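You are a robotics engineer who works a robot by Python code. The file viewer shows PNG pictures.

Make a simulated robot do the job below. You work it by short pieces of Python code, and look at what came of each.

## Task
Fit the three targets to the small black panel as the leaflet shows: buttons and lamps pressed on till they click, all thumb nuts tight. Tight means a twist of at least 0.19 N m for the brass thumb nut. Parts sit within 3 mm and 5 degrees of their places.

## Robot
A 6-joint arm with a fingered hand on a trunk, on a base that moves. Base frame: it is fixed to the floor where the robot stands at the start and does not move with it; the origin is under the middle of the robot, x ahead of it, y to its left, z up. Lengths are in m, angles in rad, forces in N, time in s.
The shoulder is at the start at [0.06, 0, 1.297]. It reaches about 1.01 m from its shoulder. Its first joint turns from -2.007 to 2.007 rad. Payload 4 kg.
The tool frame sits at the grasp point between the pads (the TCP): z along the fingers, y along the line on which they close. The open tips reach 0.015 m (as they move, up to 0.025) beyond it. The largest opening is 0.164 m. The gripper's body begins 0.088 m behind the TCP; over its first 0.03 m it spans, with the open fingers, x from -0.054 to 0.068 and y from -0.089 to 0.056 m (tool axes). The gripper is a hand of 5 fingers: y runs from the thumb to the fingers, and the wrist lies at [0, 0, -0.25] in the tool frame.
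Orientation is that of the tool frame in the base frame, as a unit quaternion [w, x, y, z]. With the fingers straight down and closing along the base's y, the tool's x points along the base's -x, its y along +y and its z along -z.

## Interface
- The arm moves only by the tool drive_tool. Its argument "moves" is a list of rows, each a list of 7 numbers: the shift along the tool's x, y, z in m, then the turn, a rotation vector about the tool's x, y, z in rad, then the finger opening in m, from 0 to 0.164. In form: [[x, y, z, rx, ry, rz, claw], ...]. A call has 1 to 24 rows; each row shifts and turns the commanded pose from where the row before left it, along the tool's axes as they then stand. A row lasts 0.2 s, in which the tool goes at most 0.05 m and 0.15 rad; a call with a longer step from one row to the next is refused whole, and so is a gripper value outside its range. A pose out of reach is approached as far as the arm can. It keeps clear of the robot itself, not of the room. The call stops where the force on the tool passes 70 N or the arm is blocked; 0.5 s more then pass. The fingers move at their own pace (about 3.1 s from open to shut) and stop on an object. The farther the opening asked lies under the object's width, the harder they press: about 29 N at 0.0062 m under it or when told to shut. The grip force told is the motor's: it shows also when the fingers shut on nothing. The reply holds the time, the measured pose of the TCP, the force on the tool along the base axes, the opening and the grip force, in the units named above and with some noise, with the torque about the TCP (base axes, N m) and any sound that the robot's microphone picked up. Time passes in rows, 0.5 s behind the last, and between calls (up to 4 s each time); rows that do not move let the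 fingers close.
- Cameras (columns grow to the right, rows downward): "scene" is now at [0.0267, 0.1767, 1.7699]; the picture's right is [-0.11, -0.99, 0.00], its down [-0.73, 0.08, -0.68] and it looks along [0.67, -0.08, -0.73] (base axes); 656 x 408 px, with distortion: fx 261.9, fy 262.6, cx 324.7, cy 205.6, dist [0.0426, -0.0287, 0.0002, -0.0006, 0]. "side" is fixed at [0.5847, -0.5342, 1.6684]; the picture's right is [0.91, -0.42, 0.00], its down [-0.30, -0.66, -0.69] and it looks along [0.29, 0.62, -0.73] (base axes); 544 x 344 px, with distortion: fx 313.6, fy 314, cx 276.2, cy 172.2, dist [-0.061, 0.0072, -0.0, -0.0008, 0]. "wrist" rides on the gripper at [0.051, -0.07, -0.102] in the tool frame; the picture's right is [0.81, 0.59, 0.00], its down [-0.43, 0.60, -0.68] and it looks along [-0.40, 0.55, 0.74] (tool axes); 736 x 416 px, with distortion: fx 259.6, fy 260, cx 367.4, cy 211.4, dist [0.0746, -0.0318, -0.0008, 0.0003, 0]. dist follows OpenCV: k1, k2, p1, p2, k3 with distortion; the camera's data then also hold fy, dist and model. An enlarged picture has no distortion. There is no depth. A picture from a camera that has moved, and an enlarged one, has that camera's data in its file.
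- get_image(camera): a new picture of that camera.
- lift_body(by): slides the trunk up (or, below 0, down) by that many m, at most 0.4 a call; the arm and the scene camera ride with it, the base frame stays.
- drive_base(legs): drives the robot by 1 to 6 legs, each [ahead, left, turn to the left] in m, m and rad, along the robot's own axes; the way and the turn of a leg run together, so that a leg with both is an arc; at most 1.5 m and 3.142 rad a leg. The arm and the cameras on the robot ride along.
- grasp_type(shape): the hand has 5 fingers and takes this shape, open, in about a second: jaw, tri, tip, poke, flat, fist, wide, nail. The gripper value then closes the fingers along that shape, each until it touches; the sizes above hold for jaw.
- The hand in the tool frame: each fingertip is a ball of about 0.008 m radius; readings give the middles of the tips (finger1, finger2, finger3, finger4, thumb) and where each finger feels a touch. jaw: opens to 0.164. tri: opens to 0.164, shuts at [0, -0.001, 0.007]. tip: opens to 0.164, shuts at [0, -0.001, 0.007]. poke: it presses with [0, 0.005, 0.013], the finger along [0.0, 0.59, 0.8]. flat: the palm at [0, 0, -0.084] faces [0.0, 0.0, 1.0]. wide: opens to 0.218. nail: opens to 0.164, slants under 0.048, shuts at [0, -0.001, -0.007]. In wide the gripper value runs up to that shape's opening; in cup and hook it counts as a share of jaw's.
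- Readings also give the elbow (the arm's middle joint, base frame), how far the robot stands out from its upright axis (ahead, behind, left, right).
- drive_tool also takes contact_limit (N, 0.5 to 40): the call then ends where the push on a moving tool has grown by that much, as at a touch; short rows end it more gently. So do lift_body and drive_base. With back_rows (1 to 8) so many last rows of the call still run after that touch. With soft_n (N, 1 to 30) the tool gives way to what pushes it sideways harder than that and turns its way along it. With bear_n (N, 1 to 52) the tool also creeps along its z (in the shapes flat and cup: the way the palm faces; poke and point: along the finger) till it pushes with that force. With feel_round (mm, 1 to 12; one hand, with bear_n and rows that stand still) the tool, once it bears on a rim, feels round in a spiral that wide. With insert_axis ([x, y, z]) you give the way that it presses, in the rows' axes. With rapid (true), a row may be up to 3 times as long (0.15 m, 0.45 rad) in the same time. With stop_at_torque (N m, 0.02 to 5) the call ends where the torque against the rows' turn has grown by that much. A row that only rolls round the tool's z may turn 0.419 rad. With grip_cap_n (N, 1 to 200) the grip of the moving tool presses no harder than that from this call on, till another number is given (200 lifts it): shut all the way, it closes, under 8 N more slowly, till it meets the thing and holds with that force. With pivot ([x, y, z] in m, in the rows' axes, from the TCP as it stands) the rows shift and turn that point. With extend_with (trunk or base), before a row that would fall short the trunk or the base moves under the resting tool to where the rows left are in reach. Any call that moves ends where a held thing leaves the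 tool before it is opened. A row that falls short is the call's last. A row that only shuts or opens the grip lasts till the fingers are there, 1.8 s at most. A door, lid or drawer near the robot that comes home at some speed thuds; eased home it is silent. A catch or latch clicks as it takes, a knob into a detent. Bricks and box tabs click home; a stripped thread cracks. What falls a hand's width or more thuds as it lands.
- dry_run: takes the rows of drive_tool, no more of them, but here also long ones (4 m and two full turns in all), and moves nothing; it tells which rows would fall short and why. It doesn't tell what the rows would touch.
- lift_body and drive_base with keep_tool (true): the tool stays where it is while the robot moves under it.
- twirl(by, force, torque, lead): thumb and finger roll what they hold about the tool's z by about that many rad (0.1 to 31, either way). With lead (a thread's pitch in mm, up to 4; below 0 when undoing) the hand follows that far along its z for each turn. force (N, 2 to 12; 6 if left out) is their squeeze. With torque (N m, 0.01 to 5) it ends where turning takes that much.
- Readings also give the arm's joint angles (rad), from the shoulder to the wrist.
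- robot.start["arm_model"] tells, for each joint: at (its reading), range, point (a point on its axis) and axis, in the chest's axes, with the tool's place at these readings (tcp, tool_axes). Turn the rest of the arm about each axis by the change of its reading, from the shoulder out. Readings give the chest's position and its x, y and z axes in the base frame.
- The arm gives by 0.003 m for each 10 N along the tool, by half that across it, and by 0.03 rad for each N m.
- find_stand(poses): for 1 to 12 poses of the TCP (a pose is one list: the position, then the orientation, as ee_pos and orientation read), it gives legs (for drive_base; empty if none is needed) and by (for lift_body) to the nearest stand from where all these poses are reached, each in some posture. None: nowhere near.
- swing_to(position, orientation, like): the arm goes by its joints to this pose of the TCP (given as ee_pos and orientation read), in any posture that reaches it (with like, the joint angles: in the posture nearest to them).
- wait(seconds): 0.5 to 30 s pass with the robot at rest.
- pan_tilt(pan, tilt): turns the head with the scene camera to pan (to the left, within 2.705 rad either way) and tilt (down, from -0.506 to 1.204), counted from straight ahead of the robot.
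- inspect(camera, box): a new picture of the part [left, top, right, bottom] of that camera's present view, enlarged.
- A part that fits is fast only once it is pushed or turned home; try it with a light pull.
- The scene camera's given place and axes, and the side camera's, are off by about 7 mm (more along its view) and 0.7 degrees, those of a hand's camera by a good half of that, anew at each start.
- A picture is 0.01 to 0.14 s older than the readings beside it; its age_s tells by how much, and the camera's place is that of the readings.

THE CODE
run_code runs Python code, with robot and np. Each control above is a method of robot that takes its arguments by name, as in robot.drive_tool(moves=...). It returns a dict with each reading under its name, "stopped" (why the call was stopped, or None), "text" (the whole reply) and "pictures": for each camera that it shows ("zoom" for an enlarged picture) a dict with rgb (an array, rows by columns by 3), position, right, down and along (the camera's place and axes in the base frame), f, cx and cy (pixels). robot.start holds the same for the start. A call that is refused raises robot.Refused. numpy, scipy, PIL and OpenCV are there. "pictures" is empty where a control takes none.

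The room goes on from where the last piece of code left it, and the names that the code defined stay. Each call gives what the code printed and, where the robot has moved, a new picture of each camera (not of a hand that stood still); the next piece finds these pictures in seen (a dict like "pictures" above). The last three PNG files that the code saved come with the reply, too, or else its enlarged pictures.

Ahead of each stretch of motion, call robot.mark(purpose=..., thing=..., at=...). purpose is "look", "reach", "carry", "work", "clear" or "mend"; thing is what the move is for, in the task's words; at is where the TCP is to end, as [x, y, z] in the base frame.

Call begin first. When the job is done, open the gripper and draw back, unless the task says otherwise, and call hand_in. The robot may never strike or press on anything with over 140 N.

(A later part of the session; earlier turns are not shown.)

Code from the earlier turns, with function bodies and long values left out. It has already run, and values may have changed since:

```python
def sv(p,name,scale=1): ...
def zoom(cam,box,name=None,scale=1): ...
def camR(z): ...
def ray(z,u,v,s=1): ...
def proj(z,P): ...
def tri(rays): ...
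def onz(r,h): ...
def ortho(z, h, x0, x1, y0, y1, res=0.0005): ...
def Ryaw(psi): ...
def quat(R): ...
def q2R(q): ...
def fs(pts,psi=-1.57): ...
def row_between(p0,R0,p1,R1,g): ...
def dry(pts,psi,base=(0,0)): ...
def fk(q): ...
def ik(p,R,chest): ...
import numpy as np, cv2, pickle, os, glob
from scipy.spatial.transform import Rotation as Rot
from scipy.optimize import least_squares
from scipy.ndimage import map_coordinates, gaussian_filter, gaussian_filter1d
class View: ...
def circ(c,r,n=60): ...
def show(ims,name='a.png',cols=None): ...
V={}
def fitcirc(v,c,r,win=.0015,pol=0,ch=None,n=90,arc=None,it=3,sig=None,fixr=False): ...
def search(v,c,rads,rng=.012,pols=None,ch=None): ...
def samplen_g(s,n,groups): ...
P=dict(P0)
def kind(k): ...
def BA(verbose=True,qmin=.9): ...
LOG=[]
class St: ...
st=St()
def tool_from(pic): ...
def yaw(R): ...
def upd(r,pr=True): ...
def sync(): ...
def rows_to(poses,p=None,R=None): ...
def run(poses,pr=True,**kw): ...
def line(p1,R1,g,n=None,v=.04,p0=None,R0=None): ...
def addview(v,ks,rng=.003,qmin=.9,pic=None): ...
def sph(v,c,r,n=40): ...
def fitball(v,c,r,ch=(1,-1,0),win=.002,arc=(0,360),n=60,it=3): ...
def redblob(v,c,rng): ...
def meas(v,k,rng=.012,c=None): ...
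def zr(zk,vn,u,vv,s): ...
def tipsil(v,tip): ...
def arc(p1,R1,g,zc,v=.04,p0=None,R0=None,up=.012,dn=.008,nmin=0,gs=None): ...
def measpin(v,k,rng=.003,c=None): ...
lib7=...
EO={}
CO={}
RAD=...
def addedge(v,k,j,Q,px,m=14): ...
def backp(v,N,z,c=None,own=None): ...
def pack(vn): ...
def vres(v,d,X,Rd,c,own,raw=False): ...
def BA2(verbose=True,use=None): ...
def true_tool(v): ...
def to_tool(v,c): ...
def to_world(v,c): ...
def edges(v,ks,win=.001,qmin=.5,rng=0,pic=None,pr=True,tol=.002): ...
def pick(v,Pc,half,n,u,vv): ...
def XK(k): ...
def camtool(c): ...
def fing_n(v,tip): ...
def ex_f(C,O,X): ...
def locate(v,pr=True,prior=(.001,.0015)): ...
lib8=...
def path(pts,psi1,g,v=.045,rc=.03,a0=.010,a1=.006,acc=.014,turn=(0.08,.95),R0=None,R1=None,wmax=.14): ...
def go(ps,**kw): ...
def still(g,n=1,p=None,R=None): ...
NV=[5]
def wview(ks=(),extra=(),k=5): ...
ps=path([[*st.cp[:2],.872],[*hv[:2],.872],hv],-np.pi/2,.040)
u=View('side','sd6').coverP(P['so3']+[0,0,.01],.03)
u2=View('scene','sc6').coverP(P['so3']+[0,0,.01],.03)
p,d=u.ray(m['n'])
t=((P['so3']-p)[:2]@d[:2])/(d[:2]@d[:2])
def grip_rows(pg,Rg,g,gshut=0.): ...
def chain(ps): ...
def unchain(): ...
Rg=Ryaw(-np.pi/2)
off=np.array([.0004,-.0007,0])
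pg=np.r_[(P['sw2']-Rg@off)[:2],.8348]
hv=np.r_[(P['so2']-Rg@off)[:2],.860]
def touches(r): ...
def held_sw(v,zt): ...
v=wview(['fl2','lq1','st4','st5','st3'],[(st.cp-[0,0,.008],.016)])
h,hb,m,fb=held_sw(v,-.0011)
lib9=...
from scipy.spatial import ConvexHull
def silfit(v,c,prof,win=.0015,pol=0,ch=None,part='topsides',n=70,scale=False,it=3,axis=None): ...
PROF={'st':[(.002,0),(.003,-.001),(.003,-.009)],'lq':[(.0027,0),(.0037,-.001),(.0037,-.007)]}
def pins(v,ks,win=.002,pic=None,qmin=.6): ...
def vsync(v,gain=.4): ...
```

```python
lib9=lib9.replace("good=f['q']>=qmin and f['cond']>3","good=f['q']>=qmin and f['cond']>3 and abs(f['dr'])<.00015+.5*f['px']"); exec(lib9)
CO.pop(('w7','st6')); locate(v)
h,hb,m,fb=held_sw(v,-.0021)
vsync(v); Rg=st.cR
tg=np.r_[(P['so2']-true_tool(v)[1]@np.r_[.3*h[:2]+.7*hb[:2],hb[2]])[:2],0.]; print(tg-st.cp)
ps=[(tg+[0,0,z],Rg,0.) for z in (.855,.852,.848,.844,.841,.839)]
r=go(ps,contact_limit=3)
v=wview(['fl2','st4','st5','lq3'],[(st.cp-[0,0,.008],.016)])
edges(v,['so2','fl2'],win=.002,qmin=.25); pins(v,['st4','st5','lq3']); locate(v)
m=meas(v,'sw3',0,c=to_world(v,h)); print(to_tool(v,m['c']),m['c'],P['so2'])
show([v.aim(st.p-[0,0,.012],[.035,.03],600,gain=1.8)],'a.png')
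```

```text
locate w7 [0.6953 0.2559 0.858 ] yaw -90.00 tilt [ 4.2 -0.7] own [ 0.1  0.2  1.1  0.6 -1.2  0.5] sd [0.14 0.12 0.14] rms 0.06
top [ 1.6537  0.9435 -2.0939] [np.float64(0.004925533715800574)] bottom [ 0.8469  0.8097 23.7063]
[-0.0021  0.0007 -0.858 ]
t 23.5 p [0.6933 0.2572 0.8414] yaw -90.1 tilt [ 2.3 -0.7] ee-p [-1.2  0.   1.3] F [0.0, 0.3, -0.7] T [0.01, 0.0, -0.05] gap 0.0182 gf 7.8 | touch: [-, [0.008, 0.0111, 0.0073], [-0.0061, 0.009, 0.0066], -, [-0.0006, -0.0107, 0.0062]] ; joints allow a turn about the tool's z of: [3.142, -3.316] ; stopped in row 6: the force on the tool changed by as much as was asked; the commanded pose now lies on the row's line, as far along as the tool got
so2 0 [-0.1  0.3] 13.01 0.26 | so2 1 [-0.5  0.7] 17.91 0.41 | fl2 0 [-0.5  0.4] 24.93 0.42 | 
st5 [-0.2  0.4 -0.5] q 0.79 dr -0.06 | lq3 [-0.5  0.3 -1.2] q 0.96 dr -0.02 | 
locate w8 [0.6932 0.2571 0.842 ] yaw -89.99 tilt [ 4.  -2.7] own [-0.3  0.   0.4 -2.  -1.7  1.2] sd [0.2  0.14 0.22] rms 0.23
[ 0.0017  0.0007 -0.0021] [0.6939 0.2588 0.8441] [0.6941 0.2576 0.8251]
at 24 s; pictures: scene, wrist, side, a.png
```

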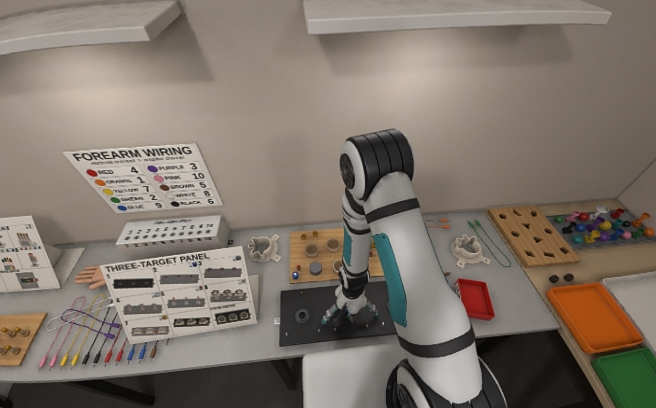

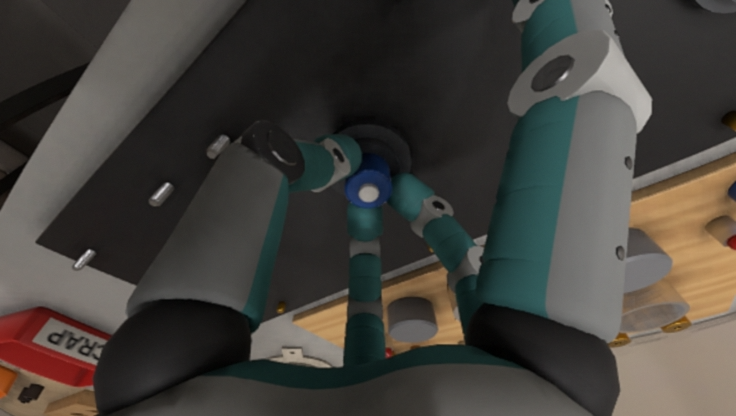

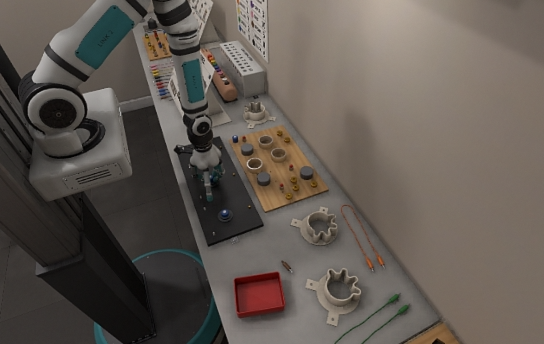

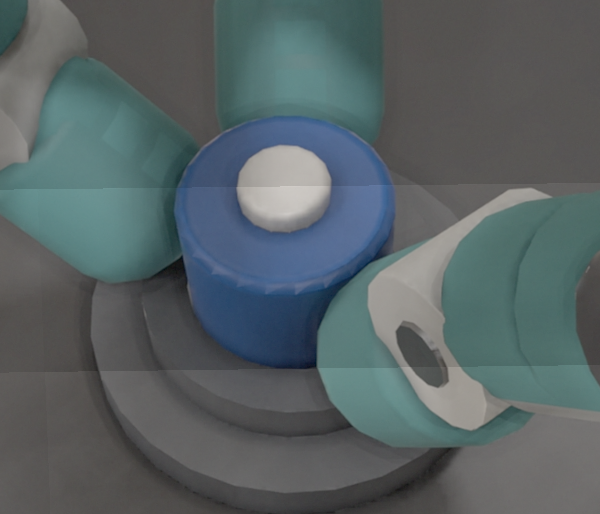

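```python
print('leaf', tri([zr('sc_all','sc0',162,143,1.5),zr('sd_all','sd0',435,153,2)])[0], onz(zr('sc_all','sc0',203,325,1.5),.80), onz(zr('sc_all','sc0',217,237,1.5),.80))
print('table far', onz(zr('sc_all','sc0',300,140,1.5),.80), onz(zr('sc_all','sc0',620,118,1.5),.80), onz(zr('sd_all','sd0',540,205,2),.80))
print('poster', tri([V['sc0'].ray(cv2.undistortPoints(np.array([[[195.,160.]]]),np.array([[261.9,0,324.7],[0,262.6,205.6],[0,0,1]]),np.array(V['sc0'].full['dist']))[0,0]),zr('sd_all','sd0',537,139,2)]))
for k in ['bt1','bt2','bt3']: P[k]=P[k]+[0,0,.0005]
for vn in ['sc0','sc1','sd0','w0','w1']: edges(V[vn],['bt1','bt2','bt3'],win=.002,qmin=.8)
V['w6'].name; edges(V['w6'],['bt2'],win=.002,qmin=.6)
BA2(False); print([P[k] for k in ['bt1','bt2','bt3']],RAD['bt',0])
ims=[]
for vn in ['w0','w6','sd0']:
    b=P['bt2']; ims.append(V[vn].aim(b-[0,0,.012],.036,450,marks=[circ(b,RAD['bt',0]),circ([*b[:2],.808],.024)],gain=1.3))
b=P['rg3']; ims.append(V['sd0'].aim(b-[0,0,.012],.04,450,marks=[circ(b,.0294),circ([*b[:2],.808],.0294)],gain=1.3))
for vn,k in [('w0','la3'),('w2','la3')]:
    b=P[k]; ims.append(V[vn].aim(b-[0,0,.007],.018,450,marks=[sph(V[vn],b,.006),circ([*b[:2],.824],.0075),circ([*b[:2],.808],.0075)],gain=1.3))
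for vn,k in [('w0','n5'),('w6','n4')]:
    b=P[k]; ims.append(V[vn].aim(b-[0,0,.007],.018,450,marks=[circ(b,.012),circ(b-[0,0,.01],.012),(circ([*b[:2],.808],.012),(255,0,0))],gain=1.3))
show(ims,'a.png',4)
```

```text
leaf [0.8428 0.588  1.0661] [0.6992 0.5866 0.8   ] [0.8862 0.5932 0.8   ]
table far [1.1296 0.465  0.8   ] [ 1.1176 -0.1924  0.8   ] [1.1255 0.6986 0.8   ]
poster (array([1.1267, 0.714 , 0.9755]), [np.float64(0.0020369723395181846), np.float64(0.0020369723395186204)])
bt1 0 [0.1 0.6] 24.70 0.93 | bt3 0 [ 0.3 -0. ] 24.75 1.00 | 
bt1 0 [0.6 1.5] 23.88 0.89 | bt2 0 [0.8 0.9] 23.79 0.84 | bt3 0 [0.5 0.3] 24.84 0.99 | 
bt1 0 [0.3 0. ] 24.88 1.00 | 
bt2 0 [0.5 1.1] 24.16 0.90 | 


[array([0.8745, 0.3617, 0.8334]), array([0.8717, 0.1865, 0.8334]), array([1.0289, 0.1465, 0.8334])] 0.024405800095213575
at 24 s; pictures: a.png
```

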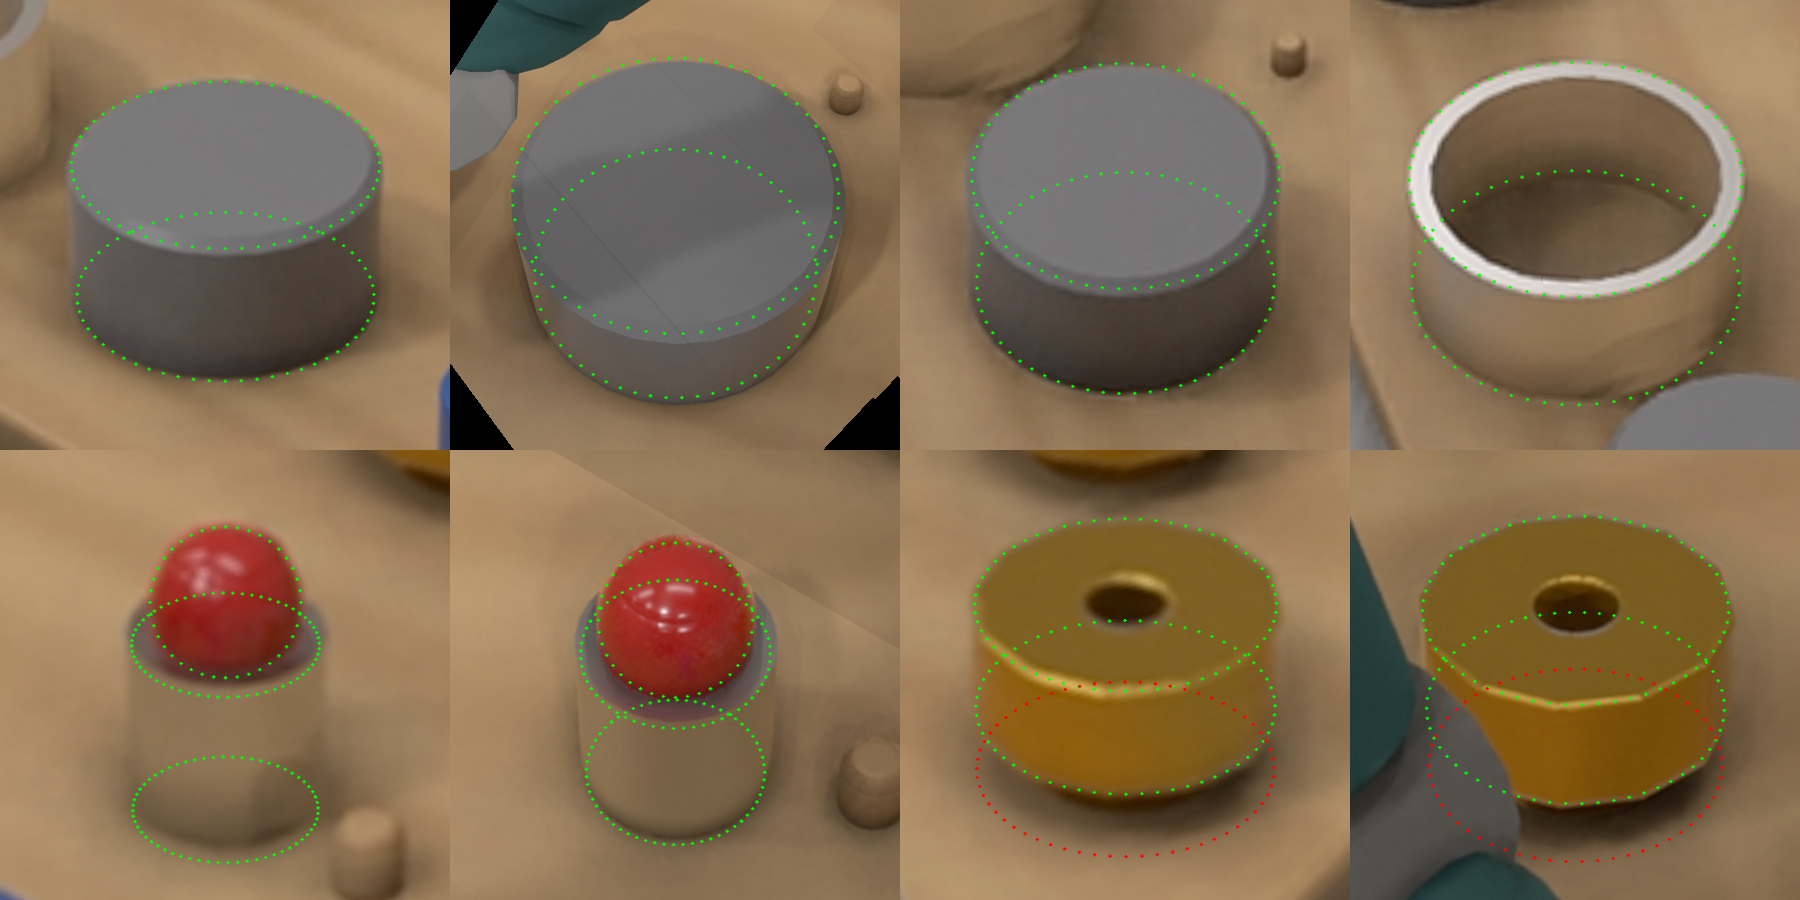

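```python
lib10=r'''
OB={}
def setob():
    for k in ['sw1']: OB[k]=(*P[k][:2],.012,.836)
    for i in '123':
        OB['bt'+i]=(*P['bt'+i][:2],.025,.834); OB['rg'+i]=(*P['rg'+i][:2],.0295,.8355); OB['la'+i]=(*P['la'+i][:2],.008,.834)
        OB['lp'+i]=(*P['lp'+i][:2],.0037,.8223); OB['so'+i]=(*P['so'+i][:2],.025,.819); OB['pg'+i]=(*P['pg'+i][:2],.003,.815)
    for i in '123456': OB['n'+i]=(*P['n'+i][:2],.012,.8245); OB['st'+i]=(*P['st'+i][:2],.003,.8292)
    for i in '23': OB['isw'+i]=(*P['so'+i][:2],.012,.84)
    for i,(a,b) in {'1':('g1a','g1b'),'2':('g2b','g2a'),'3':('g3b','g3a')}.items():
        m=(P[a]+P[b])/2; u=(P[a]-P[b])/np.linalg.norm(P[a]-P[b]); nn=np.array([-u[1],u[0],0]); c=m+nn*.055; OB['gd'+i]=(*c[:2],.055,.85); print(i,c)
AZ={'f1':-18,'f2':54,'f3':126,'f4':198,'th':270}
def handpts(shape,rt,sag=True):
    act={'jaw':list(AZ),'tri':['f2','f3','th']}[shape]; S_=[]
    for f,az in AZ.items():
        e=np.array([np.cos(np.radians(az)),np.sin(np.radians(az)),0]); z=np.array([0,0,1.])
        if f in act:
            chains=[[(r,.006,.010),(r+.010,-.012,.012),(max(r+.022,.045),-.04,.013),(.045,-.09,.014)] for r in np.atleast_1d(rt)]
        else: chains=[[(.118,-.009,.011),(.045,-.09,.014)]]+([[(.106,-.002,.011),(.045,-.09,.014)],[(.092,.005,.011),(.045,-.09,.014)]] if sag else [])
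        for ch in chains:
            ch=np.array(ch)
            for a,b in zip(ch[:-1],ch[1:]):
                for t in np.linspace(0,1,6): q=a+(b-a)*t; S_.append([*(e*q[0]+z*q[1]),q[2]])
    S_+=[[.06,-.083,-.11,.025],[0,0,-.12,.06],[0,0,-.2,.06]]
    return np.array(S_)
def clear(p,R,H,skip=()):
    W=np.array(p)+H[:,:3]@R.T; best=(9,'')
    for k,(x,y,r,zt) in OB.items():
        if k in skip: continue
        dr=np.hypot(W[:,0]-x,W[:,1]-y)-r; dz=W[:,2]-zt
        d=np.where((dr>0)&(dz>0),np.hypot(dr,dz),np.maximum(dr,dz))-H[:,3]; best=min(best,(d.min(),k))
    best=min(best,((1.122-W[:,0]-H[:,3]).min(),'wall'))
    zt=np.clip(W[:,2],.8,1.07); q=np.c_[np.clip(W[:,0],.70+(zt-.8)*.535-.003,.89-(zt-.8)*.17),np.clip(W[:,1],.586,.95),zt]
    return min(best,((np.linalg.norm(W-q,axis=1)-H[:,3]).min(),'leaflet'))
def scan(p,H,skip,lo=-250,hi=75,step=10):
    print(' '.join('%d:%.0f%s'%(a,(c:=clear(p,Ryaw(np.radians(a)),H,skip))[0]*1e3,c[1] if c[0]<.012 else '') for a in range(lo,hi,step)))
def pathclear(ps,H,skip=(),held=None):
    out=(9,''); a=(st.cp,st.cR)
    if held is not None: H=np.r_[H,held]
    for p,R,g in ps:
        for t in (.33,.67,1): out=min(out,clear(a[0]+(p-a[0])*t,a[1]@Rot.from_rotvec(t*Rot.from_matrix(a[1].T@R).as_rotvec()).as_matrix(),H,skip))
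        a=(p,R)
    return round(out[0]*1e3,1),out[1]
'''
exec(lib10); setob()
H=handpts('tri',[.02,.025])
scan([*P['sw1'][:2],.834],H,['sw1']); scan([*P['so1'][:2],.8415],H,['so1'])
```

```text
1 [1.004  0.5782 0.8029]
2 [ 0.9528 -0.0756  0.8029]
3 [ 0.8955 -0.2837  0.8029]
-250:0bt1 -240:-11rg1 -230:-11rg1 -220:-7rg1 -210:10rg1 -200:11la1 -190:6la1 -180:1la1 -170:-4la1 -160:-8la1 -150:-10la1 -140:-9la1 -130:-6la1 -120:-1la1 -110:2la1 -100:-3la1 -90:-7la1 -80:-10la1 -70:-14bt1 -60:-16bt1 -50:-16bt1 -40:-9bt1 -30:-4rg1 -20:-11rg1 -10:-11rg1 0:-1rg1 10:12lp1 20:9la1 30:4la1 40:-1la1 50:-5la1 60:-9la1 70:-10la1
-250:36 -240:36 -230:22 -220:10st1 -210:3st1 -200:3lp1 -190:7lp1 -180:19 -170:32 -160:39 -150:36 -140:22 -130:10st2 -120:3st2 -110:6st2 -100:9st3 -90:16 -80:15 -70:5st1 -60:3st1 -50:12st1 -40:24 -30:37 -20:40 -10:30 0:17 10:6lp1 20:4lp1 30:3st2 40:11st3 50:11st3 60:24 70:26
at 24 s; pictures: none, as the robot has not moved
```

```python
CO.pop(('w8','lq3')); EO.pop(('w8','so2',0),None); locate(v); vsync(v)
robot.mark(purpose='clear',thing='blue switch',at=(st.cp+[0,0,.02]).tolist())
run(still(.040))
psi=np.radians(12); Rg=Ryaw(psi)
hv=np.r_[(P['sw1']-Rg@[.0006,0,0])[:2],.862]
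robot.mark(purpose='reach',thing='blue switch',at=[*hv[:2],.834])
ps=path([[*st.cp[:2],.880],[*hv[:2],.880],hv],psi,.040,rc=[.02,.015]); print(len(ps),pathclear(ps,H,['isw2','so2']))
r=go(ps)
v=wview(['sw1','g1a','g1b','lq1','n1','la1'])
edges(v,['sw1','g1a','g1b','n1'],rng=.003,pic='a.png'); pins(v,['lq1']); locate(v); print('cmd',st.cp)
def seated(k,cam='side'):
    u=View(cam,'tmp').coverP(P[k]+[0,0,.01],.02); m=meas(u,'sw3',.006,c=np.r_[P[k][:2],.840])
    p,d=u.ray(m['n']); t=((P[k]-p)[:2]@d[:2])/(d[:2]@d[:2]); print('seated plunger',p+t*d,P[k]); return u.aim(P[k]+[0,0,.006],.035,400,marks=[m['Q']],gain=1.6)
show([seated('so2')],'b.png')
```

```text
locate w8 [0.6933 0.2571 0.8422] yaw -90.02 tilt [ 2.6 -0.5] own [-0.  -0.1  0.8  0.2 -0.3  0.7] sd [0.23 0.18 0.24] rms 0.12
t 25.2 p [0.6932 0.2572 0.8416] yaw -90.0 tilt [ 2.2 -0.7] ee-p [-1.2  0.   1.3] F [0.4, -0.7, -0.4] T [-0.04, -0.03, -0.01] gap 0.0408 gf 0.1 | mean force: [-0.07, -0.37, 0.06] ; joints allow a turn about the tool's z of: [3.142, -3.316]
15 (np.float64(11.4), 'sw1')
t 28.7 p [0.8542 0.441  0.8635] yaw 11.9 tilt [ 2.1 -0.1] ee-p [ 0.4  0.8 -1.7] F [-0.3, -1.1, -0.3] T [-0.01, -0.01, 0.0] gap 0.0408 gf 0.1 | joints allow a turn about the tool's z of: [4.189, -1.745]
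sw1 0 [0.5 0.8] 4.97 0.91 | g1a 0 [1.9 2.9] 3.81 0.56 | g1b 0 [0.6 1.2] 3.88 1.00 | n1 0 [1.4 0.9] 3.32 0.99 | 

locate w9 [0.854  0.4407 0.863 ] yaw 11.78 tilt [ 0.4 -2.2] own [-0.2 -0.  -0.3 -2.1  1.7 -2.7] sd [0.14 0.22 0.26] rms 0.26
cmd [0.8536 0.4424 0.862 ]
seated plunger [0.6934 0.2577 0.8406] [0.6942 0.2576 0.8251]
at 29 s; pictures: scene, wrist, side, a.png, b.png
```

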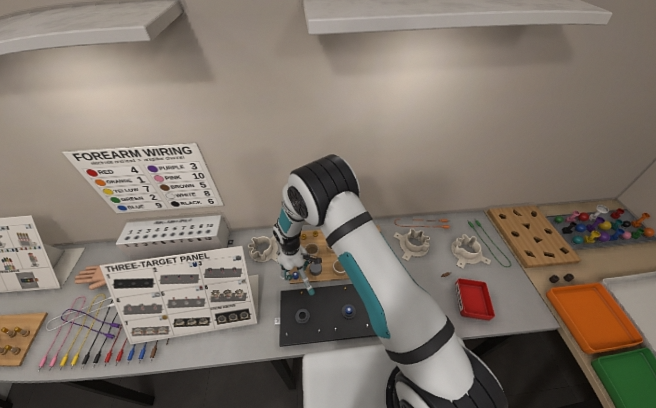

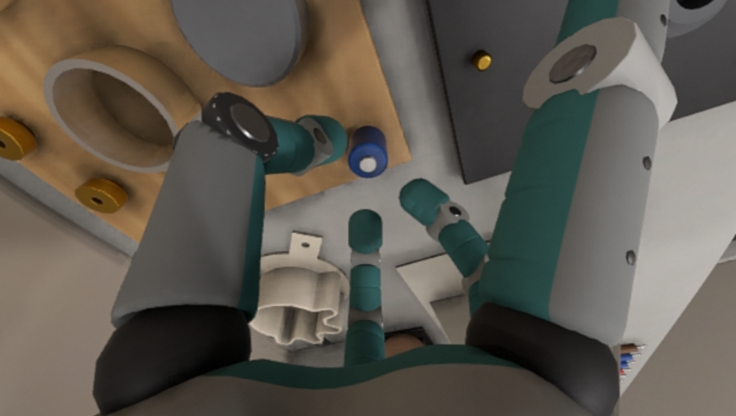

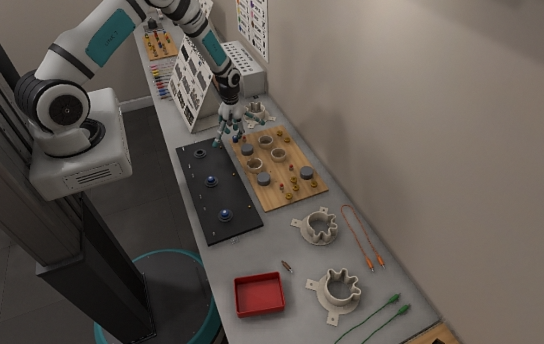

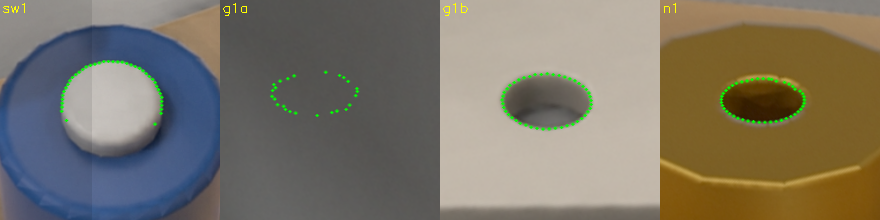

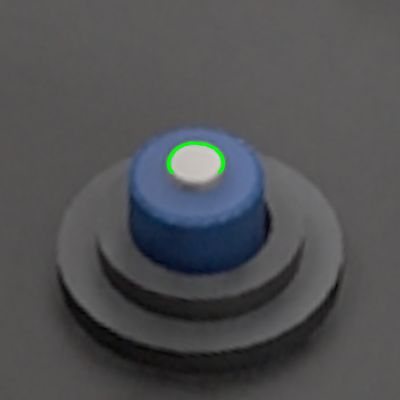

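```python
lib7=lib7.replace("            if good: addedge","            if good:\n                u=f['Q']-f['c']; u/=np.linalg.norm(u,axis=1)[:,None]; w=max(2.5*f['px'],.0004); con=np.linalg.norm(v.sample(f['Q']+u*w)[0]-v.sample(f['Q']-u*w)[0],axis=1); good=np.median(con)>9\n            if good: addedge")
src=lib7[lib7.index('def edges'):]; exec(src)
EO.pop(('w9','g1a',0)); v.coverP(P['lq1'],.008,5); v.coverP(P['rg1'],.032,3); v.coverP(P['n2'],.008,5)
pins(v,['lq1']); edges(v,['rg1','n2'],win=.002); locate(v); vsync(v)
pg=np.r_[(P['sw1']-Rg@[.0006,0,0])[:2],.8342]
robot.mark(purpose='reach',thing='blue switch',at=pg.tolist())
r=go(grip_rows(pg,Rg,.040),grip_cap_n=10)
psi=np.radians(-12); Rg=Ryaw(psi); hv=np.r_[(P['so1']-Rg@[.0006,0,0])[:2],.859]
robot.mark(purpose='carry',thing='blue switch',at=[*hv[:2],.842])
ps=path([[*pg[:2],.876],[*hv[:2],.872],hv],psi,0.,rc=[.018,.01],turn=(.25,.95)); print(len(ps),pathclear(ps,H,['sw1']))
r=go(ps)
v=wview(['fl1','lq1','st1','st2','st3','lq2'],[(st.cp-[0,0,.008],.016)])
edges(v,['so1','fl1'],win=.0025,qmin=.25); pins(v,['lq1','lq2','st1','st2','st3'],pic='a.png'); locate(v); print('cmd',st.cp)
h,hb,m,fb=held_sw(v,-.0018)
show([v.aim(st.p-[0,0,.025],[.035,.035],600,marks=[m['Q'],fb['Q'],(circ(P['so1'],.0126),(255,0,0))],gain=1.8)],'b.png')
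```

```text
rg1 0 [ 0.1 -0.1] 25.74 0.72 | rg1 1 [ 0.  -0.1] 29.45 0.79 | n2 0 [-0.  -0.3] 3.24 0.81 | 
locate w9 [0.8539 0.4406 0.8629] yaw 11.85 tilt [ 1.8 -0. ] own [-0.4 -0.4 -0.6  0.   0.3 -1.4] sd [0.12 0.17 0.16] rms 0.07
t 30.9 p [0.8545 0.4449 0.833 ] yaw 11.8 tilt [2.7 0.8] ee-p [-1.2 -0.7  0.3] F [-0.4, -1.0, 0.7] T [-0.02, -0.01, 0.0] gap 0.0185 gf 6.9 | mean force: [0.01, -0.11, 0.32] ; touch: [-, [0.0075, 0.009, 0.0071], [-0.0064, 0.0091, 0.0074], -, [0.0014, -0.0113, 0.0075]] ; joints allow a turn about the tool's z of: [4.189, -1.745]
8 (np.float64(11.9), 'la1')
t 33.0 p [0.6961 0.426  0.8568] yaw -12.1 tilt [-0.7 -3.5] ee-p [0.3 0.  1.6] F [0.2, -0.6, -0.5] T [-0.02, -0.03, 0.0] gap 0.018 gf 9.9 | touch: [-, [0.0078, 0.0099, 0.0074], [-0.0062, 0.0096, 0.0061], -, [0.0011, -0.0113, 0.0065]] ; joints allow a turn about the tool's z of: [3.665, -2.269]
so1 0 [-0.2  0.2] 12.70 0.39 | so1 1 [-0.2  0.3] 18.24 0.70 | fl1 0 [-0.2  0.2] 24.98 0.57 | 
st1 [-0.1 -0.4 -0.4] q 0.96 dr -0.07 | 
locate w10 [0.696  0.4255 0.8576] yaw -12.22 tilt [-1.5 -2.8] own [-0.1 -0.5  0.9  0.7  0.8 -1.3] sd [0.24 0.22 0.27] rms 0.08
cmd [0.6973 0.4228 0.859 ]
top [ 1.178   0.7106 -1.8036] [np.float64(0.004904840598865489)] bottom [ 0.4312  0.87   23.9953]
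at 33 s; pictures: scene, wrist, side, a.png, b.png
```

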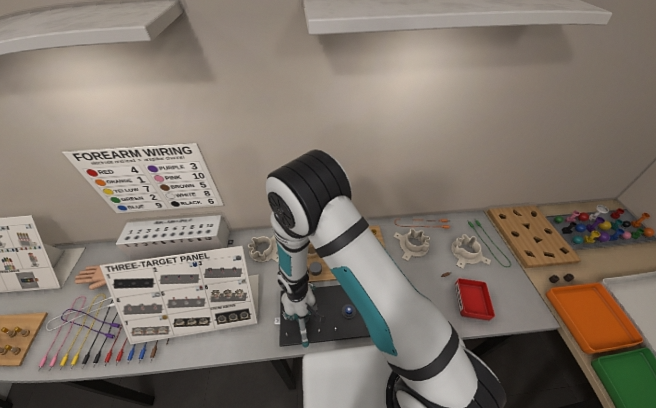

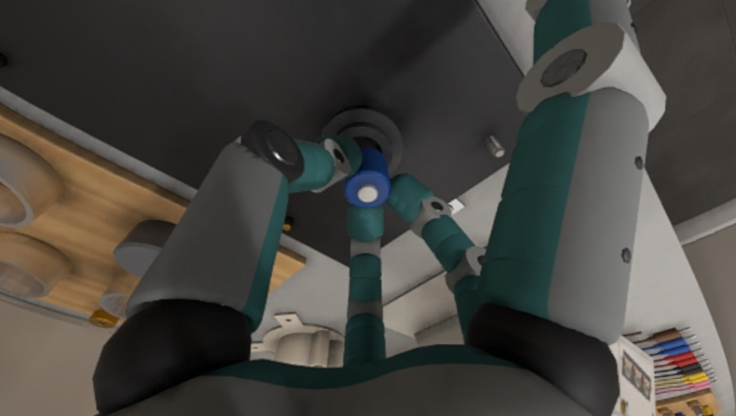

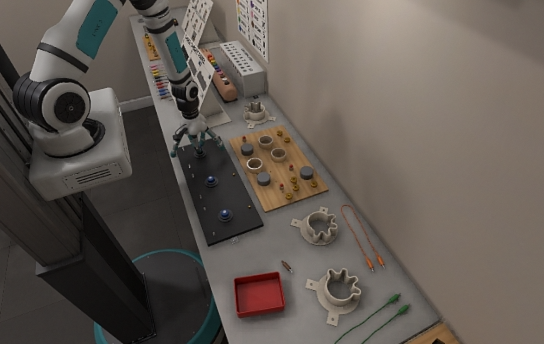

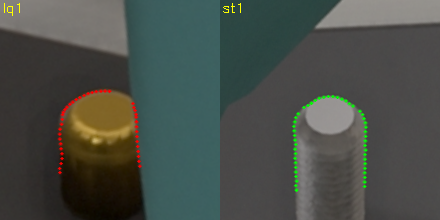

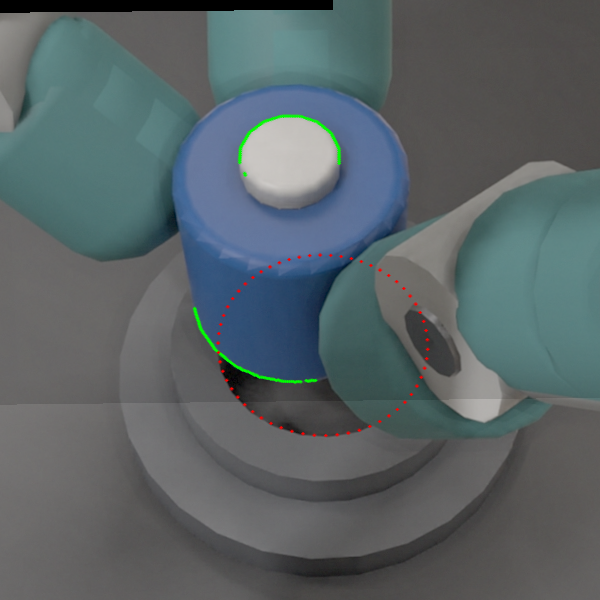

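```python
vsync(v); Rg=st.cR
tg=np.r_[(P['so1']-true_tool(v)[1]@np.r_[.3*h[:2]+.7*hb[:2],hb[2]])[:2],0.]; print(tg-st.cp)
ps=[(tg+[0,0,z],Rg,0.) for z in (.855,.852,.848,.844,.8415,.840)]
r=go(ps,contact_limit=3)
v=wview(['fl1','st1'],[(st.cp-[0,0,.008],.016)])
edges(v,['fl1'],win=.002,qmin=.25); pins(v,['st1']); locate(v); print('cmd',st.cp)
m=meas(v,'sw3',0,c=to_world(v,h)); print(to_tool(v,m['c']),m['c'],P['so1'])
show([v.aim(st.p-[0,0,.012],[.035,.03],600,gain=1.8)],'a.png')
for k in ['bt1','bt2','bt3']:
    print(k); scan([*P[k][:2],.832],handpts('tri',[.033,.039]),[k,'sw1'])
    print(' jaw'); scan([*P[k][:2],.832],handpts('jaw',[.033,.039]),[k,'sw1'],-130,-50,6)
```

```text
[ 0.0012 -0.0035 -0.8576]
t 34.9 p [0.6971 0.4207 0.8434] yaw -12.1 tilt [-3.6 -3.8] ee-p [-0.9  0.4 -0.2] F [0.5, -0.5, 1.3] T [0.03, 0.02, 0.01] gap 0.0182 gf 10.1 | touch: [-, [0.0083, 0.0112, 0.0074], [-0.0056, 0.0101, 0.006], -, [0.0013, -0.0114, 0.0075]] ; joints allow a turn about the tool's z of: [3.665, -2.269] ; stopped in row 6: the force on the tool changed by as much as was asked; the commanded pose now lies on the row's line, as far along as the tool got
fl1 0 [ 0.6 -0.6] 25.33 0.44 | 

locate w11 [0.6971 0.4216 0.8425] yaw -12.12 tilt [-4.  -3.6] own [-0.   0.9 -0.9  0.2  0.3  0.1] sd [0.25 0.27 0.41] rms 0.05
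cmd [0.6972 0.422  0.84  ]
[ 0.0011  0.0005 -0.0018] [0.6961 0.4224 0.8443] [0.6967 0.4229 0.8251]
bt1
-250:-6rg2 -240:-13rg2 -230:-10rg2 -220:2rg1 -210:-13rg1 -200:-20rg1 -190:-20rg1 -180:-20rg1 -170:-5rg1 -160:9rg1 -150:9rg1 -140:4rg1 -130:-0rg1 -120:-1rg1 -110:0rg1 -100:-1rg3 -90:-17rg3 -80:-20rg3 -70:-20rg3 -60:-12rg3 -50:-1rg1 -40:-0rg1 -30:-11rg2 -20:-13rg2 -10:-5rg2 0:-4rg1 10:-19rg1 20:-20rg1 30:-20rg1 40:-14rg1 50:-10rg3 60:-20rg3 70:-20rg3
 jaw
-130:-0rg1 -124:-1rg1 -118:-1rg1 -112:-0rg1 -106:2rg1 -100:4rg1 -94:8rg1 -88:12rg1 -82:11rg3 -76:8rg1 -70:5rg1 -64:2rg1 -58:-0rg1 -52:-1rg1
bt2
-250:-20rg3 -240:-20rg3 -230:-9rg3 -220:-3n3 -210:5rg3 -200:-2rg3 -190:-7rg3 -180:-9rg3 -170:-9rg3 -160:-9rg2 -150:-7rg2 -140:2rg2 -130:-0rg3 -120:-13rg3 -110:-20rg3 -100:-20rg3 -90:-14rg3 -80:-2rg3 -70:4pg2 -60:1rg3 -50:-5rg3 -40:-8rg3 -30:-9rg3 -20:-7rg3 -10:-4n3 0:-1n3 10:2rg3 20:-5la2 30:-8rg3 40:-9rg3 50:-8rg3 60:-10rg2 70:-5rg2
 jaw
-130:-1rg3 -124:-4rg3 -118:-7rg3 -112:-8rg3 -106:-9rg3 -100:-9rg3 -94:-8rg3 -88:-5rg3 -82:-2rg3 -76:1rg3 -70:4pg2 -64:3rg3 -58:-1rg3 -52:-4rg3
bt3
-250:-30wall -240:-34wall -230:-34wall -220:-31wall -210:-33wall -200:-36wall -190:-35wall -180:-30wall -170:-22wall -160:-11wall -150:-8la3 -140:-3n4 -130:-9n4 -120:-6n4 -110:7n4 -100:2rg2 -90:-6rg2 -80:-6rg2 -70:-0n3 -60:4n3 -50:11n3 -40:13 -30:3wall -20:-11wall -10:-22wall 0:-30wall 10:-35wall 20:-36wall 30:-33wall 40:-27wall 50:-18wall 60:-6wall 70:-2n3
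 jaw
-130:1n6 -124:4n6 -118:8n6 -112:10n3 -106:6n3 -100:3n3 -94:-0n3 -88:-2n3 -82:-2n3 -76:-3n6 -70:-2n6 -64:-1n6 -58:1n6 -52:4n6
at 35 s; pictures: scene, wrist, side, a.png
```

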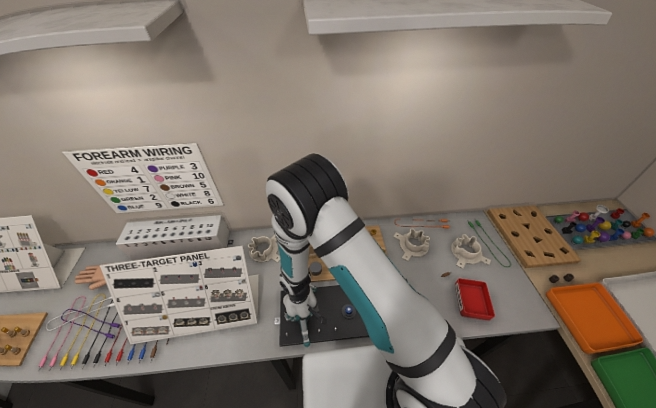

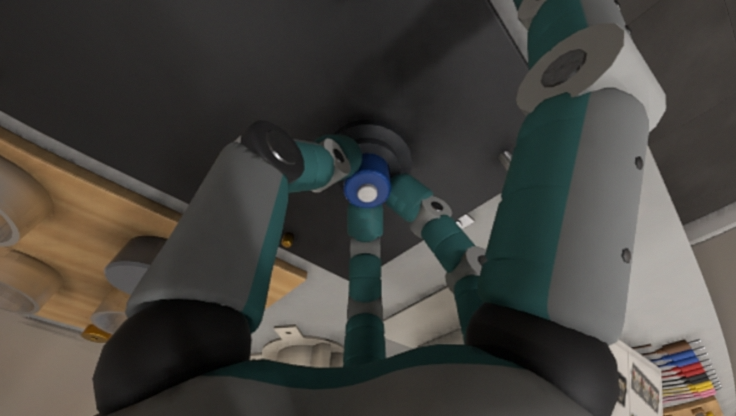

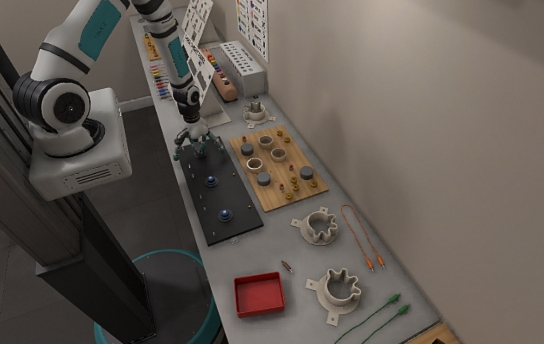

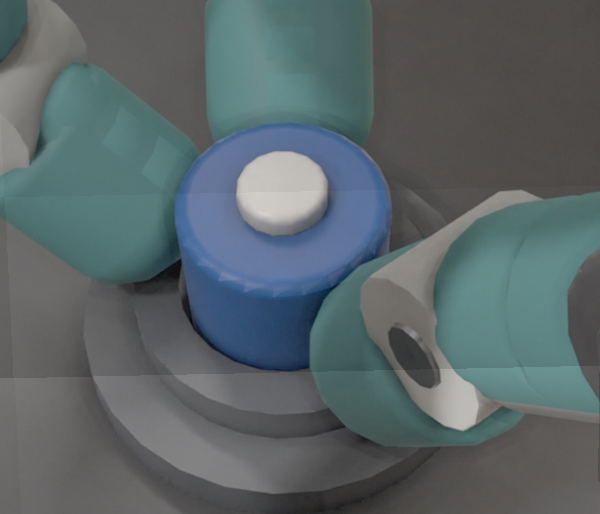

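```python
OB.pop('sw1'); OB['isw1']=(*P['so1'][:2],.012,.84)
Hn=handpts('tri',[.033,.0385],sag=False)
for k in ['bt1','bt2','bt3']:
    print(k); scan([*P[k][:2],.832],Hn,[k],-180,40,5)
for k in ['so1','so2','so3']:
    print(k); scan([*P[k][:2],.842],handpts('tri',[.033,.0385]),[k,'isw'+k[2]],-180,40,10)
for l in LOG: print(l[0]['clock'],l[0]['finger_gap'],l[0]['grasp_force'],[np.round(np.hypot(*t[:2])*1e3,1).item() for t in l[0]['fingertips']],[t[2] for t in l[0]['fingertips']])
```

```text
bt1
-180:0rg1 -175:5rg1 -170:11la1 -165:14 -160:13 -155:12rg3 -150:10rg1 -145:7rg1 -140:4rg1 -135:2rg1 -130:0rg1 -125:-1rg1 -120:-1rg1 -115:-0rg1 -110:1rg1 -105:2rg1 -100:4rg1 -95:1rg3 -90:-5rg3 -85:-6rg3 -80:-6rg3 -75:-6rg3 -70:-6rg3 -65:-6rg3 -60:-3rg3 -55:-0rg1 -50:-1rg1 -45:-1rg1 -40:0rg1 -35:-5rg2 -30:-6rg2 -25:-6rg2 -20:-6rg2 -15:-6rg2 -10:-5rg2 -5:1rg2 0:11rg2 5:6rg1 10:1rg1 15:-3rg1 20:-4rg1 25:-5rg1 30:-4rg1 35:-1rg1
bt2
-180:-9rg3 -175:-9rg3 -170:-8rg3 -165:-7rg3 -160:-6rg2 -155:-6rg2 -150:-6rg2 -145:-5rg2 -140:2rg2 -135:7pg2 -130:10pg2 -125:12 -120:9rg3 -115:6rg3 -110:4rg3 -105:3rg3 -100:3rg3 -95:4pg2 -90:3pg2 -85:2pg2 -80:2pg2 -75:3pg2 -70:4pg2 -65:4rg3 -60:1rg3 -55:-2rg3 -50:-4rg3 -45:-6rg3 -40:-8rg3 -35:-9rg3 -30:-9rg3 -25:-8rg3 -20:-7rg3 -15:-5rg3 -10:-2rg3 -5:1rg3 0:4rg3 5:6rg3 10:2rg3 15:-1rg3 20:-4la2 25:-6rg3 30:-7rg3 35:-8rg3
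bt3
-180:-30wall -175:-27wall -170:-22wall -165:-17wall -160:-11wall -155:-4wall -150:-4la3 -145:-2n6 -140:-2n6 -135:-0n6 -130:2n6 -125:4n6 -120:7n6 -115:10n6 -110:9n3 -105:6n3 -100:2rg2 -95:-5rg2 -90:-6rg2 -85:-6rg2 -80:-6rg2 -75:-5rg2 -70:-0n3 -65:2n3 -60:5n3 -55:7n3 -50:11n3 -45:14 -40:13 -35:10bt2 -30:3wall -25:-4wall -20:-11wall -15:-17wall -10:-22wall -5:-27wall 0:-30wall 5:-33wall 10:-35wall 15:-36wall 20:-36wall 25:-35wall 30:-33wall 35:-31wall
so1
-180:19 -170:29 -160:31 -150:27 -140:22 -130:10st2 -120:3st2 -110:6st2 -100:10st3 -90:16 -80:15 -70:5st1 -60:3st1 -50:12 -40:24 -30:27 -20:32 -10:28 0:17 10:6lp1 20:4lp1 30:3st2
so2
-180:19 -170:29 -160:31 -150:27 -140:22 -130:10st4 -120:3st4 -110:6st4 -100:9st5 -90:14 -80:10st2 -70:5st3 -60:3st3 -50:12 -40:24 -30:27 -20:32 -10:28 0:17 10:6lp2 20:4lp2 30:4st4
so3
-180:19 -170:29 -160:31 -150:27 -140:22 -130:10st6 -120:3st6 -110:6st6 -100:17 -90:14 -80:10st4 -70:5st5 -60:3st5 -50:12 -40:24 -30:27 -20:32 -10:28 0:17 10:6lp3 20:4lp3 30:4st6
2.7 0.1641 0.1 [89.1, 90.2, 89.6, 89.3, 90.9] [0.0062, 0.0079, 0.0074, 0.0069, 0.0074]
3.6 0.1641 0.1 [116.2, 90.2, 89.6, 116.4, 90.9] [-0.0089, 0.0079, 0.0074, -0.0093, 0.0074]
6.7 0.0398 0.1 [117.7, 24.6, 24.3, 117.9, 25.3] [-0.0101, 0.0054, 0.0051, -0.0093, 0.0051]
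10.0 0.0212 10.1 [95.1, 17.8, 16.2, 105.1, 18.2] [0.0043, 0.0064, 0.0053, -0.0004, 0.0061]
11.9 0.0212 10.1 [93.9, 17.8, 16.2, 105.1, 18.2] [0.0048, 0.0064, 0.0053, -0.0004, 0.0061]
13.8 0.0211 10.1 [93.9, 17.8, 16.2, 105.1, 18.2] [0.0048, 0.0064, 0.0053, -0.0004, 0.0061]
15.5 0.0402 0.0 [117.3, 28.1, 27.7, 114.2, 28.0] [-0.0091, 0.006, 0.0061, -0.0055, 0.0072]
17.5 0.0402 0.0 [117.6, 28.1, 27.7, 116.7, 28.0] [-0.0104, 0.006, 0.0061, -0.0093, 0.0072]
19.6 0.0201 6.7 [117.6, 19.4, 17.6, 117.7, 18.3] [-0.0104, 0.0068, 0.0072, -0.0106, 0.0067]
21.8 0.0174 7.6 [94.0, 19.4, 17.6, 94.6, 17.0] [0.005, 0.0068, 0.0066, 0.0051, 0.0071]
23.5 0.0182 7.8 [94.0, 17.7, 17.6, 94.6, 17.0] [0.005, 0.0077, 0.0066, 0.0051, 0.0071]
25.2 0.0408 0.1 [114.5, 27.8, 28.2, 114.4, 28.0] [-0.0068, 0.0065, 0.0058, -0.0071, 0.0063]
28.7 0.0408 0.1 [114.4, 27.8, 28.2, 118.5, 28.0] [-0.0073, 0.0065, 0.0058, -0.0112, 0.0063]
30.9 0.0185 6.9 [114.4, 18.7, 17.7, 118.5, 17.8] [-0.0073, 0.0069, 0.0072, -0.0112, 0.007]
33.0 0.018 9.9 [98.0, 18.7, 17.4, 93.8, 17.0] [0.0025, 0.0069, 0.006, 0.0046, 0.0075]
34.9 0.0182 10.1 [93.7, 18.7, 17.4, 93.8, 17.0] [0.0048, 0.0069, 0.006, 0.0046, 0.0075]
at 35 s; pictures: none, as the robot has not moved
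```

```python
vsync(v)
robot.mark(purpose='clear',thing='blue switch',at=(st.cp+[0,0,.02]).tolist())
run(still(.040))
psi=np.radians(-2); Rg=Ryaw(psi); hv=np.r_[P['bt1'][:2],.860]
robot.mark(purpose='reach',thing='grey button',at=[*hv[:2],.832])
ps=path([[*st.cp[:2],.874],[*hv[:2],.874],hv],psi,.061,rc=[.016,.012]); print(len(ps),pathclear(ps,Hn,['isw1','so1']))
r=go(ps); print(r['fingertips'])
v=wview(['bt1','la1','n1','n2','g1b','lq1','rg2'],k=4)
edges(v,['n1','n2','g1b','rg2','rg1'],win=.002,qmin=.4,pic='a.png'); pins(v,['lq1']); locate(v); print('cmd',st.cp)
f=silfit(v,P['bt1']+[0,0,.0006],[(.0235,0),(.025,-.0015),(.025,-.025)],.002,0,None,part='all',n=120); print(f['c']-P['bt1'],f['q'],f['dr'])
show([v.aim(P['bt1']-[0,0,.005],.045,600,marks=[f['Q']],gain=1.3),seated('so1')],'b.png')
```

```text
t 36.6 p [0.697  0.4206 0.8433] yaw -12.1 tilt [-3.6 -4.4] ee-p [-1.   0.5 -0.3] F [-0.5, -0.1, 0.3] T [-0.01, 0.01, 0.0] gap 0.0411 gf 0.0 | mean force: [0.09, 0.01, 0.34] ; joints allow a turn about the tool's z of: [3.665, -2.269]
8 (np.float64(11.5), 'bt1')
t 38.7 p [0.8766 0.3598 0.8626] yaw -2.0 tilt [ 0.5 -2.5] ee-p [-1.3  0.9 -1.1] F [0.8, -0.1, -0.4] T [0.03, 0.04, 0.02] gap 0.0623 gf 0.0 | joints allow a turn about the tool's z of: [4.189, -1.745]
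[[0.1132, -0.0372, -0.0103], [0.023, 0.0311, 0.007], [-0.0237, 0.0308, 0.0054], [-0.1133, -0.0374, -0.0109], [-0.0003, -0.0391, 0.0055]]
g1b 0 [0.9 0.9] 3.87 1.00 | rg1 0 [1.6 0. ] 25.96 0.52 | rg1 1 [ 1.5 -0. ] 29.73 0.67 | 

locate w12 [0.8764 0.3605 0.8613] yaw -2.11 tilt [ 0.3 -1.9] own [-0.3  0.7 -1.2  0.7  0.2 -1. ] sd [0.35 0.23 0.39] rms 0.06
cmd [0.8745 0.3617 0.86  ]
[-0.     -0.0001  0.0005] 0.85 0.00012317585038843293
seated plunger [0.696  0.423  0.8391] [0.6967 0.4229 0.8251]
at 39 s; pictures: scene, wrist, side, a.png, b.png
```

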